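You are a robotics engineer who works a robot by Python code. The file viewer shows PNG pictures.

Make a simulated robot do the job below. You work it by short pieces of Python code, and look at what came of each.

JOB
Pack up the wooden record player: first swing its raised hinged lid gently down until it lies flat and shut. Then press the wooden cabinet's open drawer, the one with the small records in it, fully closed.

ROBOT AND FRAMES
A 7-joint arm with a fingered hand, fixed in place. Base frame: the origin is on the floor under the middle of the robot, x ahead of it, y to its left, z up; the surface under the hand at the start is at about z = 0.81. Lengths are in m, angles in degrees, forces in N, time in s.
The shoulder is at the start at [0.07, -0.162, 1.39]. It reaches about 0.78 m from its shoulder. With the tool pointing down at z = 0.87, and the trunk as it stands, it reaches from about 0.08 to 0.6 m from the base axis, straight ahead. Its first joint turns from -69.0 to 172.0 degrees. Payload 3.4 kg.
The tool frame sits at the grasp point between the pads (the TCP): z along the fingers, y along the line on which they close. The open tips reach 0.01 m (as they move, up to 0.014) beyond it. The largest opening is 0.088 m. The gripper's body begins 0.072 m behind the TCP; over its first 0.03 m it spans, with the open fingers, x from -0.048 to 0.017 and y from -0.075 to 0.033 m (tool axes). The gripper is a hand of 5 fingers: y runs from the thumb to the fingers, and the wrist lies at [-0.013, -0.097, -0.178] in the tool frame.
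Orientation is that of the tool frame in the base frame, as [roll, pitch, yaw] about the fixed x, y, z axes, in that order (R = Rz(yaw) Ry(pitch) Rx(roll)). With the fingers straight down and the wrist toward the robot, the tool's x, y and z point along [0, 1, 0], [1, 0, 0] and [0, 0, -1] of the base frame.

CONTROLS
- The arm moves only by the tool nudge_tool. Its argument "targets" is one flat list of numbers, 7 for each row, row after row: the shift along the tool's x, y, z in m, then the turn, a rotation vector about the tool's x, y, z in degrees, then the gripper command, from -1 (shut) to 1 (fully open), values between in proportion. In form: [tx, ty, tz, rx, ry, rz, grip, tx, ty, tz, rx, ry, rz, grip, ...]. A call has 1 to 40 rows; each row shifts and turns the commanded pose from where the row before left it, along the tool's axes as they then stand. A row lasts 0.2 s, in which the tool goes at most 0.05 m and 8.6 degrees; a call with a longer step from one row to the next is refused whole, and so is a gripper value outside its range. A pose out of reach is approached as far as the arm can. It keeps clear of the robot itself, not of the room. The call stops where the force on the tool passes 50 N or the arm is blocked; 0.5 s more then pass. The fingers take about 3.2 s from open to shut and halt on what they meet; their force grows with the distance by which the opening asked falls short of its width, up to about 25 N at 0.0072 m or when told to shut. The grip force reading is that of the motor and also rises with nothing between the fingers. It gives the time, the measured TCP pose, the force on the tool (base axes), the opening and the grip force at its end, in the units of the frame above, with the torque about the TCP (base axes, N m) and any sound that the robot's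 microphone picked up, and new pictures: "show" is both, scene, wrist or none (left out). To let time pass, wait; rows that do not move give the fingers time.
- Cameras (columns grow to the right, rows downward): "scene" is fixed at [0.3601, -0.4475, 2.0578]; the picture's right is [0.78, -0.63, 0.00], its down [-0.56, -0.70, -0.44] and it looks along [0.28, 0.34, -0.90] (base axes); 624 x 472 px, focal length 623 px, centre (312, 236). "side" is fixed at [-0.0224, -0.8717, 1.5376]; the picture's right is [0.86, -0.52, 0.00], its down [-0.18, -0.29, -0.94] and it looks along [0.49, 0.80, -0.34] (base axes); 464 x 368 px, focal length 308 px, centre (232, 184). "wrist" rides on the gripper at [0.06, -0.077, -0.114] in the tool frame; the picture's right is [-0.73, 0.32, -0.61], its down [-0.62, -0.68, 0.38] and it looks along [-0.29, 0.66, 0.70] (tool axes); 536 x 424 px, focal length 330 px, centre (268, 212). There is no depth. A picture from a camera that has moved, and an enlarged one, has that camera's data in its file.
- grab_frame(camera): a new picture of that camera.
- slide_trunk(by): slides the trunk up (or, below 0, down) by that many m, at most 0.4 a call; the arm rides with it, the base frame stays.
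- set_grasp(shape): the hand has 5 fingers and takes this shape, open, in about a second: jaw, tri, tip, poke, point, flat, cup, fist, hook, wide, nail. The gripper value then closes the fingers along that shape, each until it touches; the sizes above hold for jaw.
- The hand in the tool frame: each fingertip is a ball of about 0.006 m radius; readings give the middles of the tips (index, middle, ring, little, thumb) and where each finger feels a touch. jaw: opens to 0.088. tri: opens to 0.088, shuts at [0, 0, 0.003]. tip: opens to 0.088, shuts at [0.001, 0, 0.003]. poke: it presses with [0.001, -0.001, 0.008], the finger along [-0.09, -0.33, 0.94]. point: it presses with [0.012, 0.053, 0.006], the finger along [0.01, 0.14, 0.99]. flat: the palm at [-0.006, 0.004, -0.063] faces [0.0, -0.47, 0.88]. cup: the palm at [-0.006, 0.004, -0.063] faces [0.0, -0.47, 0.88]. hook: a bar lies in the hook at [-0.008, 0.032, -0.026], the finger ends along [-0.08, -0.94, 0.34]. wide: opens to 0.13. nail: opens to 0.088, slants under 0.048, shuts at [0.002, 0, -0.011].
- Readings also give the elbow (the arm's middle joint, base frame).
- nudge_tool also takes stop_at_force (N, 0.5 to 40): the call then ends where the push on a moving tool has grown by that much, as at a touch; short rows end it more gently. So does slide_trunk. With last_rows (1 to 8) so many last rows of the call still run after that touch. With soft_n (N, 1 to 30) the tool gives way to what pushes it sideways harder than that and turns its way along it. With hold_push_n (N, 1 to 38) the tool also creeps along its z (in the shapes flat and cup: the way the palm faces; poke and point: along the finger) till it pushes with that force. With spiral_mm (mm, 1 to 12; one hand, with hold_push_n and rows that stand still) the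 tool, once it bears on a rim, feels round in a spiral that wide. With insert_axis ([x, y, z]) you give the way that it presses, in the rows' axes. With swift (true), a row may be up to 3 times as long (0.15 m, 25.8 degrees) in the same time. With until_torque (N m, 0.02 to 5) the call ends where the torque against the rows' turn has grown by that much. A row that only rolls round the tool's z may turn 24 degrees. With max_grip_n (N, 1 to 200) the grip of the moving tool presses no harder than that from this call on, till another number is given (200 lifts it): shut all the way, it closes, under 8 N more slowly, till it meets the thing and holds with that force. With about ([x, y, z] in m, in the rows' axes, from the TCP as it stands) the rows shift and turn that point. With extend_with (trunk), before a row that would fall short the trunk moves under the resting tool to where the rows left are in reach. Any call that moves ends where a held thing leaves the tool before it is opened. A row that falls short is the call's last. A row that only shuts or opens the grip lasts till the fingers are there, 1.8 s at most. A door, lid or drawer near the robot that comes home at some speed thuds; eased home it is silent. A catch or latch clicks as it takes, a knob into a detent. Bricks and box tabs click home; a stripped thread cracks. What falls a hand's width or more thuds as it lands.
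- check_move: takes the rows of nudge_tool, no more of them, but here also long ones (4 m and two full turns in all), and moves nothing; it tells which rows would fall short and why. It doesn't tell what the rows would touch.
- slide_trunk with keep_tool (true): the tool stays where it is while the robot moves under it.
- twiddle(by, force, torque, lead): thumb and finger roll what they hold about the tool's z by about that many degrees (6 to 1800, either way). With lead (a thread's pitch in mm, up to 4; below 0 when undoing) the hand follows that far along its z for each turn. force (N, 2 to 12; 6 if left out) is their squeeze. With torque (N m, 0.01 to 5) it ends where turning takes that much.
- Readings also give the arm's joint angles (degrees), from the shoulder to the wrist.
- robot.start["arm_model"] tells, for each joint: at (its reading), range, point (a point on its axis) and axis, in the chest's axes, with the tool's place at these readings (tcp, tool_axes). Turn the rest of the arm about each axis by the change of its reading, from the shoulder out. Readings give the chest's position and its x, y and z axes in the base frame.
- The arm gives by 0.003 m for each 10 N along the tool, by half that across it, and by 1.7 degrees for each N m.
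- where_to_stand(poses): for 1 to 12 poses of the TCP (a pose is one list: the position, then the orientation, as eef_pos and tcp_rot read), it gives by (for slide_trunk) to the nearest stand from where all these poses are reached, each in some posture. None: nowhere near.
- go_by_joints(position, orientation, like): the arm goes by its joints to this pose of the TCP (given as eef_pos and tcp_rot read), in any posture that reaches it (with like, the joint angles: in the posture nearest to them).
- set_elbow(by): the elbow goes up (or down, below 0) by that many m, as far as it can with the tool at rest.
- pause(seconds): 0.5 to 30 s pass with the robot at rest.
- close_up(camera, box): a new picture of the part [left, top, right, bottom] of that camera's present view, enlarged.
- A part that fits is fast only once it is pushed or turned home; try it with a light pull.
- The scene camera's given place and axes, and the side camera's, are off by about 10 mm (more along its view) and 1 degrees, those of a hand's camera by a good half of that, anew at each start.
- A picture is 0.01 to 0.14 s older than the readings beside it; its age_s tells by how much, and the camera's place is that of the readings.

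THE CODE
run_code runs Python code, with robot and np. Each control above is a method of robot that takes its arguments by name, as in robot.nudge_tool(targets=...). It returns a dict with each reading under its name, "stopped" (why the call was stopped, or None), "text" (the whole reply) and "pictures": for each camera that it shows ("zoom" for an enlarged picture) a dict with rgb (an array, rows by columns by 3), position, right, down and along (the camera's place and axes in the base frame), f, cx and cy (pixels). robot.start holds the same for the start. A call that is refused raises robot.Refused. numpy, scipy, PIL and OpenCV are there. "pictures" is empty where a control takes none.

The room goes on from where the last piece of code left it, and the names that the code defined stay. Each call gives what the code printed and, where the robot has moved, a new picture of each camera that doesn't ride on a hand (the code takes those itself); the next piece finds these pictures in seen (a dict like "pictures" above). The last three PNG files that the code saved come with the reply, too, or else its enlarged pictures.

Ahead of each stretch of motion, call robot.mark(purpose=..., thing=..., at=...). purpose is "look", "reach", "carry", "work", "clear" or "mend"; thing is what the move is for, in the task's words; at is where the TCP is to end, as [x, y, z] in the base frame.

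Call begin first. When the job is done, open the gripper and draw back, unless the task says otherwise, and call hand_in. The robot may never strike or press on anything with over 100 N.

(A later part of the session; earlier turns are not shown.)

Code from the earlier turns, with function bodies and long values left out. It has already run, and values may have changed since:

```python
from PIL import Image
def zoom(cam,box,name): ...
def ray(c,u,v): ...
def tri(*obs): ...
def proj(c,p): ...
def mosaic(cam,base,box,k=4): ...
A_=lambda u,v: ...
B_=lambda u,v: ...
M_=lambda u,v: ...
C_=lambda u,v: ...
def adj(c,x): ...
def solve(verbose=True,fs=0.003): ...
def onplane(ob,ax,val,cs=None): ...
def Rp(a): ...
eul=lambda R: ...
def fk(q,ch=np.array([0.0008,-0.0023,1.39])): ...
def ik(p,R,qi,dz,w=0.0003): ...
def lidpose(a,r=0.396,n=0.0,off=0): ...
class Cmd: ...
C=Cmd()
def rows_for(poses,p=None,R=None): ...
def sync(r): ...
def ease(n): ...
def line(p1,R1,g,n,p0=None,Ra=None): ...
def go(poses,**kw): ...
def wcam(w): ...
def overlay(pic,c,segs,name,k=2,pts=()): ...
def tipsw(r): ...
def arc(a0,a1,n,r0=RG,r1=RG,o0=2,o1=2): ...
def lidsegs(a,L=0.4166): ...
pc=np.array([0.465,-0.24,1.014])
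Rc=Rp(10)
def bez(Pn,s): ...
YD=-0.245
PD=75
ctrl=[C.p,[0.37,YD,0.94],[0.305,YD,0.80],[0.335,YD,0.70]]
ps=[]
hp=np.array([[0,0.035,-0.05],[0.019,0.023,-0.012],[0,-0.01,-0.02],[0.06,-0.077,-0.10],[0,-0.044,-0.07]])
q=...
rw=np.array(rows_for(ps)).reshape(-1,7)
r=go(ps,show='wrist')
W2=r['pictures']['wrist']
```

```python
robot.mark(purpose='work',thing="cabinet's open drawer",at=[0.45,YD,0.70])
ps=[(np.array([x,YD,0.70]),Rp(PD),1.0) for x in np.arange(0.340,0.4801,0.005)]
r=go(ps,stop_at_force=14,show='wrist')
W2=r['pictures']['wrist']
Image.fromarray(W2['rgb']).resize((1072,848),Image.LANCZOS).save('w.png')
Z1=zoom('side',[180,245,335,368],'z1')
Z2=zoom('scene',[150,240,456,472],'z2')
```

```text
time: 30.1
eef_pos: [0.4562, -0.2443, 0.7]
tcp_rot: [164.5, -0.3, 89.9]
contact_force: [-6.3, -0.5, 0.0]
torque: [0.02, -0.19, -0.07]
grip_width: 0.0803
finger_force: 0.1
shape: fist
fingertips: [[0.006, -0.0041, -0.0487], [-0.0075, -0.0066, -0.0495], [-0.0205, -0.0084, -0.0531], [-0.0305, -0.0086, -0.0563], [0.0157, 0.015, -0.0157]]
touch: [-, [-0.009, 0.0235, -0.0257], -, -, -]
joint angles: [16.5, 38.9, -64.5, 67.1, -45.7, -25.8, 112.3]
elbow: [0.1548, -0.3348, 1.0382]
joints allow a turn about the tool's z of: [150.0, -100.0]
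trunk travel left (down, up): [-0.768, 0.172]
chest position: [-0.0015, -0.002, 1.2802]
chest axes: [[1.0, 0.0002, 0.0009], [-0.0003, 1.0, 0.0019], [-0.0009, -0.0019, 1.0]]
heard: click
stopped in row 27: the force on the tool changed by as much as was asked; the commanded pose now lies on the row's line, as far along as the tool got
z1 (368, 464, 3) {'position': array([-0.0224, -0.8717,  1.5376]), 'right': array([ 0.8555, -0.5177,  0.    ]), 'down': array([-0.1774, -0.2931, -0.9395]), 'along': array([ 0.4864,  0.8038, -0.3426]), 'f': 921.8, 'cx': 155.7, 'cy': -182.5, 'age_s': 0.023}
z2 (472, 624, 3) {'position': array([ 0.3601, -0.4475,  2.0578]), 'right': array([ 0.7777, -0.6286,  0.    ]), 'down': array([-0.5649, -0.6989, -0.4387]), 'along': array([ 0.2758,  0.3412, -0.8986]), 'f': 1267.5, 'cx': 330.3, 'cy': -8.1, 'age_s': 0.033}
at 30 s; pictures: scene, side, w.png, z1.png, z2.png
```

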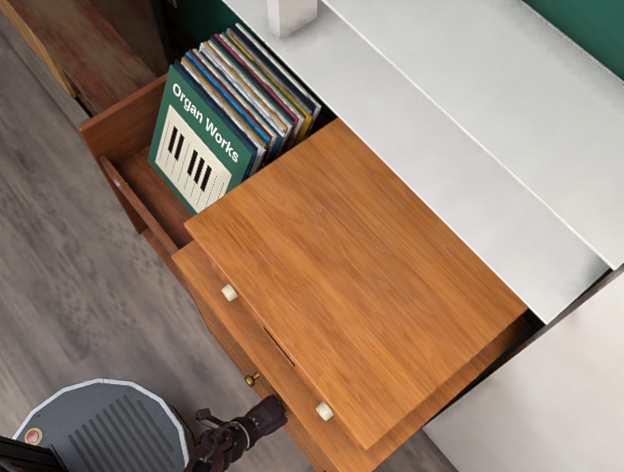

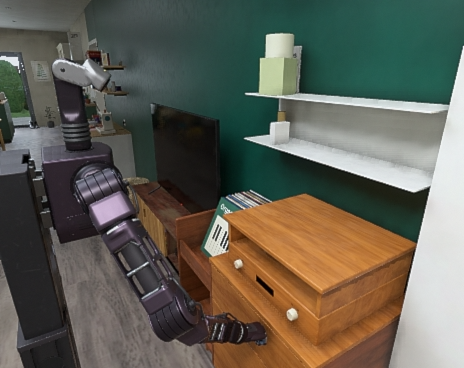

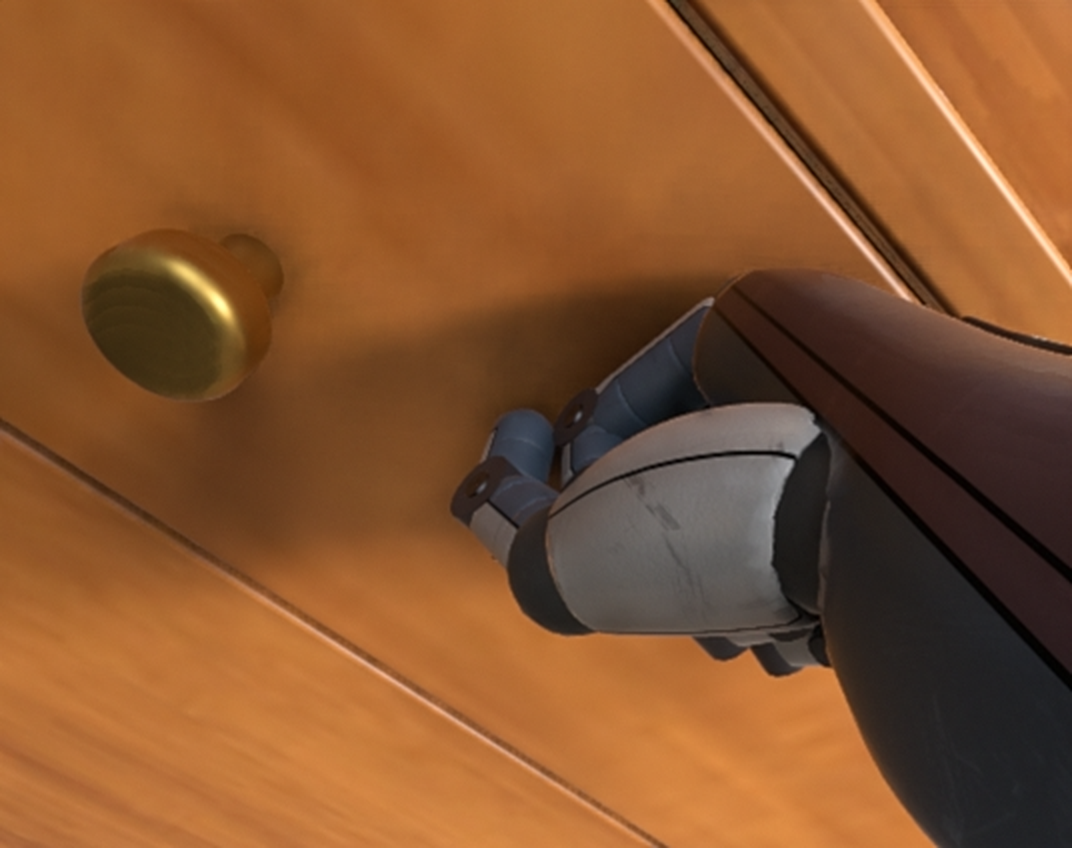

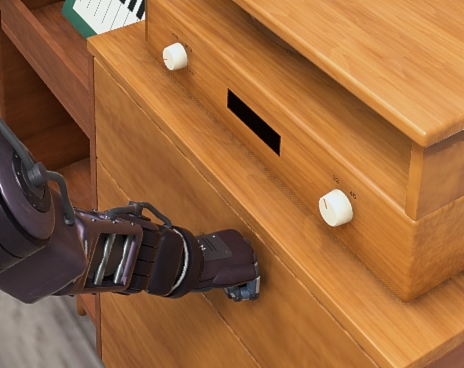

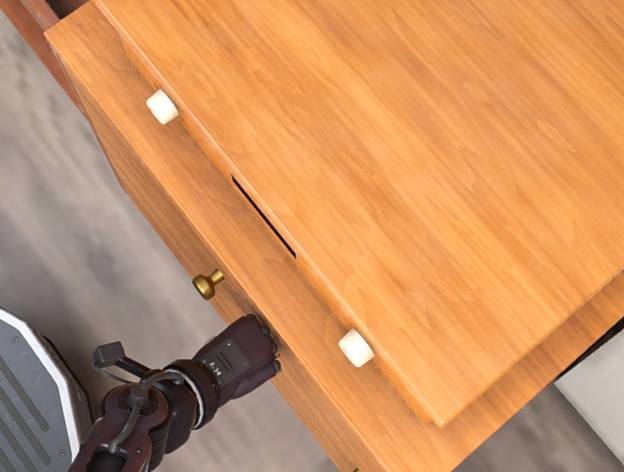

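```python
pe=np.array([0.335,YD,0.735])
robot.mark(purpose='clear',thing="cabinet's drawer",at=[float(v) for v in pe])
p0=C.p.copy()
ps=[(bez([p0,[0.39,YD,0.70],pe],s),Rp(PD),1.0) for s in ease(7)]
r=go(ps)
r=robot.set_grasp(shape='jaw');print(r['text'])
W2=robot.grab_frame(camera='wrist')['pictures']['wrist']
Image.fromarray(W2['rgb']).resize((1072,848),Image.LANCZOS).save('w.png')
Z1=zoom('side',[195,180,432,368],'z1');Image.fromarray(Z1['rgb']).resize((928,736),Image.LANCZOS).save('z1.png')
Z2=zoom('scene',[150,240,456,472],'z2')
```

```text
time: 32.0
eef_pos: [0.3356, -0.2432, 0.7364]
tcp_rot: [165.5, 0.2, 89.7]
contact_force: [-0.3, 0.1, -0.3]
torque: [-0.03, 0.03, -0.03]
grip_width: 0.0803
finger_force: 0.1
shape: fist
fingertips: [[0.006, -0.0041, -0.0487], [-0.0086, -0.0064, -0.0483], [-0.0205, -0.0084, -0.0531], [-0.0305, -0.0086, -0.0563], [0.017, 0.0151, -0.0161]]
joint angles: [-1.1, 52.9, -62.2, 95.7, -47.0, -41.0, 110.3]
elbow: [0.0805, -0.3924, 1.0746]
joints allow a turn about the tool's z of: [110.0, -100.0]
trunk travel left (down, up): [-0.768, 0.172]
chest position: [-0.0017, -0.003, 1.2808]
chest axes: [[1.0, 0.0, 0.0002], [0.0, 1.0, 0.002], [-0.0002, -0.002, 1.0]]
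time: 32.9
eef_pos: [0.3357, -0.2432, 0.7362]
tcp_rot: [165.5, 0.2, 89.8]
contact_force: [-0.5, -0.2, 0.0]
torque: [0.01, 0.02, 0.01]
grip_width: 0.0798
finger_force: 0.0
shape: jaw
fingertips: [[0.0063, 0.0422, 0.0041], [-0.0082, 0.0455, 0.0045], [-0.0228, 0.0445, 0.0018], [-0.0372, 0.0372, -0.0109], [0.0014, -0.0464, 0.0022]]
joint angles: [-1.1, 52.9, -62.2, 95.7, -46.9, -40.9, 110.3]
elbow: [0.0805, -0.3924, 1.0746]
trunk travel left (down, up): [-0.768, 0.172]
chest position: [-0.0016, -0.003, 1.2808]
chest axes: [[1.0, 0.0, 0.0002], [0.0, 1.0, 0.002], [-0.0002, -0.002, 1.0]]
z1 (368, 464, 3) {'position': array([-0.0224, -0.8717,  1.5376]), 'right': array([ 0.8555, -0.5177,  0.    ]), 'down': array([-0.1774, -0.2931, -0.9395]), 'along': array([ 0.4864,  0.8038, -0.3426]), 'f': 603.1, 'cx': 72.5, 'cy': 7.8, 'age_s': 0.028}
z2 (472, 624, 3) {'position': array([ 0.3601, -0.4475,  2.0578]), 'right': array([ 0.7777, -0.6286,  0.    ]), 'down': array([-0.5649, -0.6989, -0.4387]), 'along': array([ 0.2758,  0.3412, -0.8986]), 'f': 1267.5, 'cx': 330.3, 'cy': -8.1, 'age_s': 0.038}
at 33 s; pictures: scene, side, w.png, z1.png, z2.png
```

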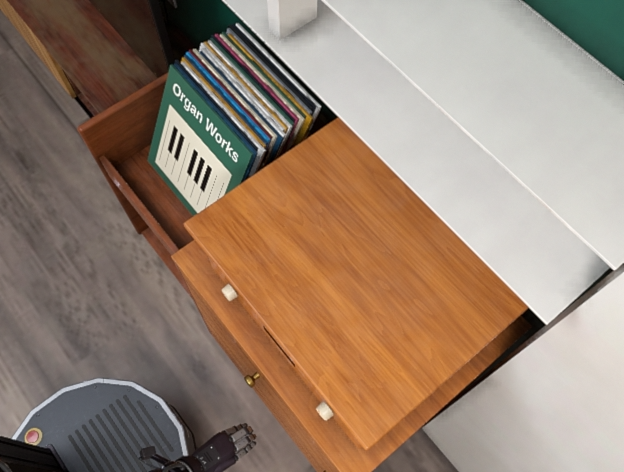

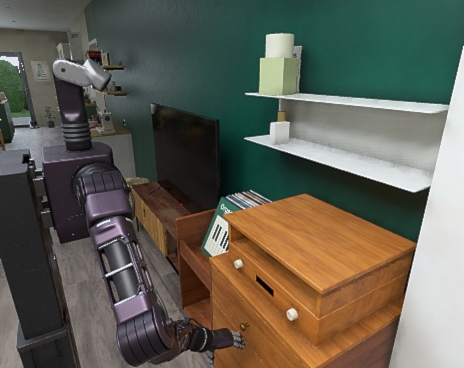

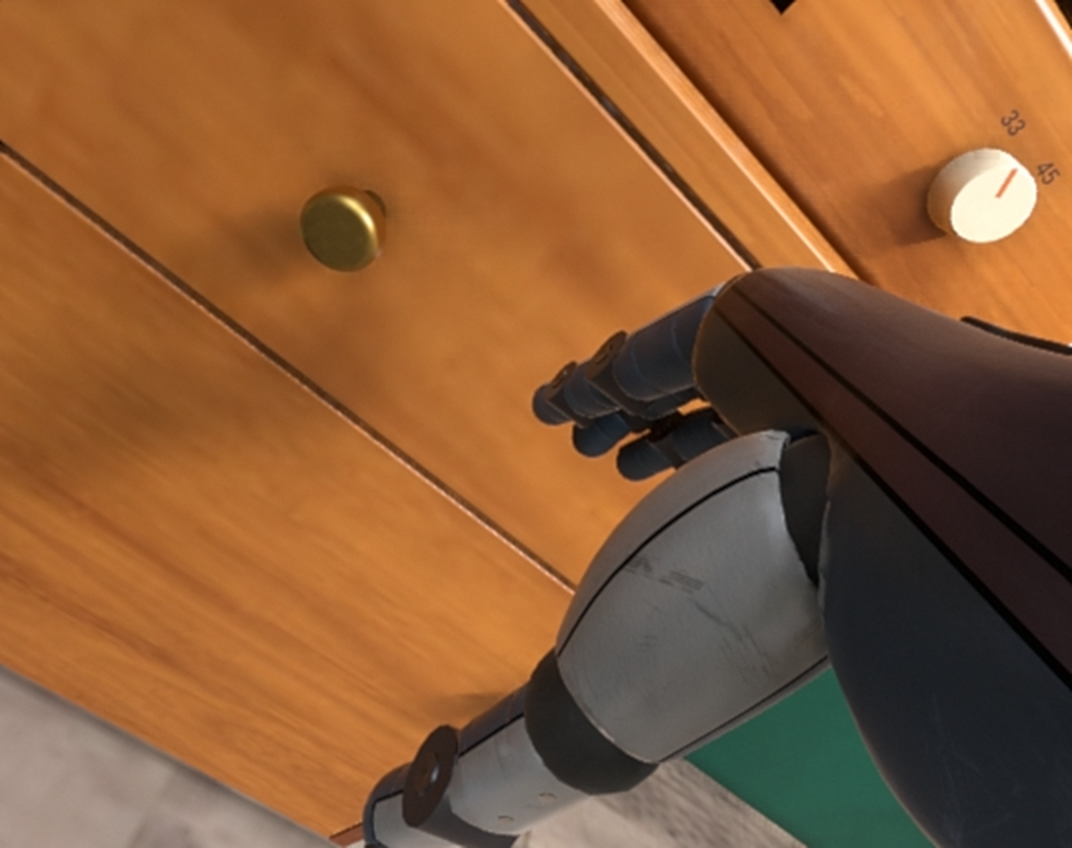

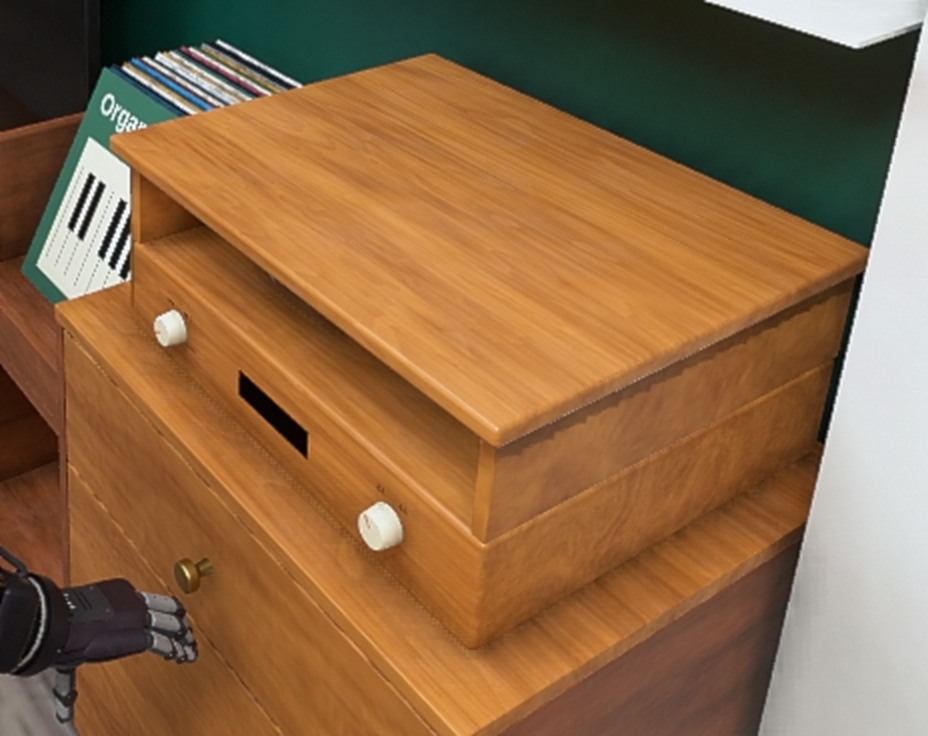

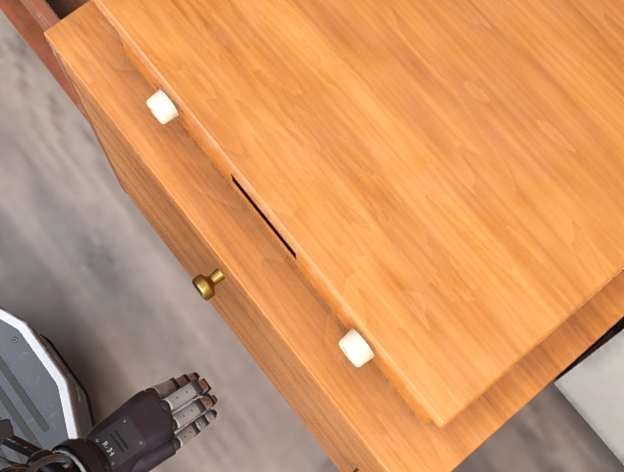

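Request:
hand_in()

```text
Handed in.
```

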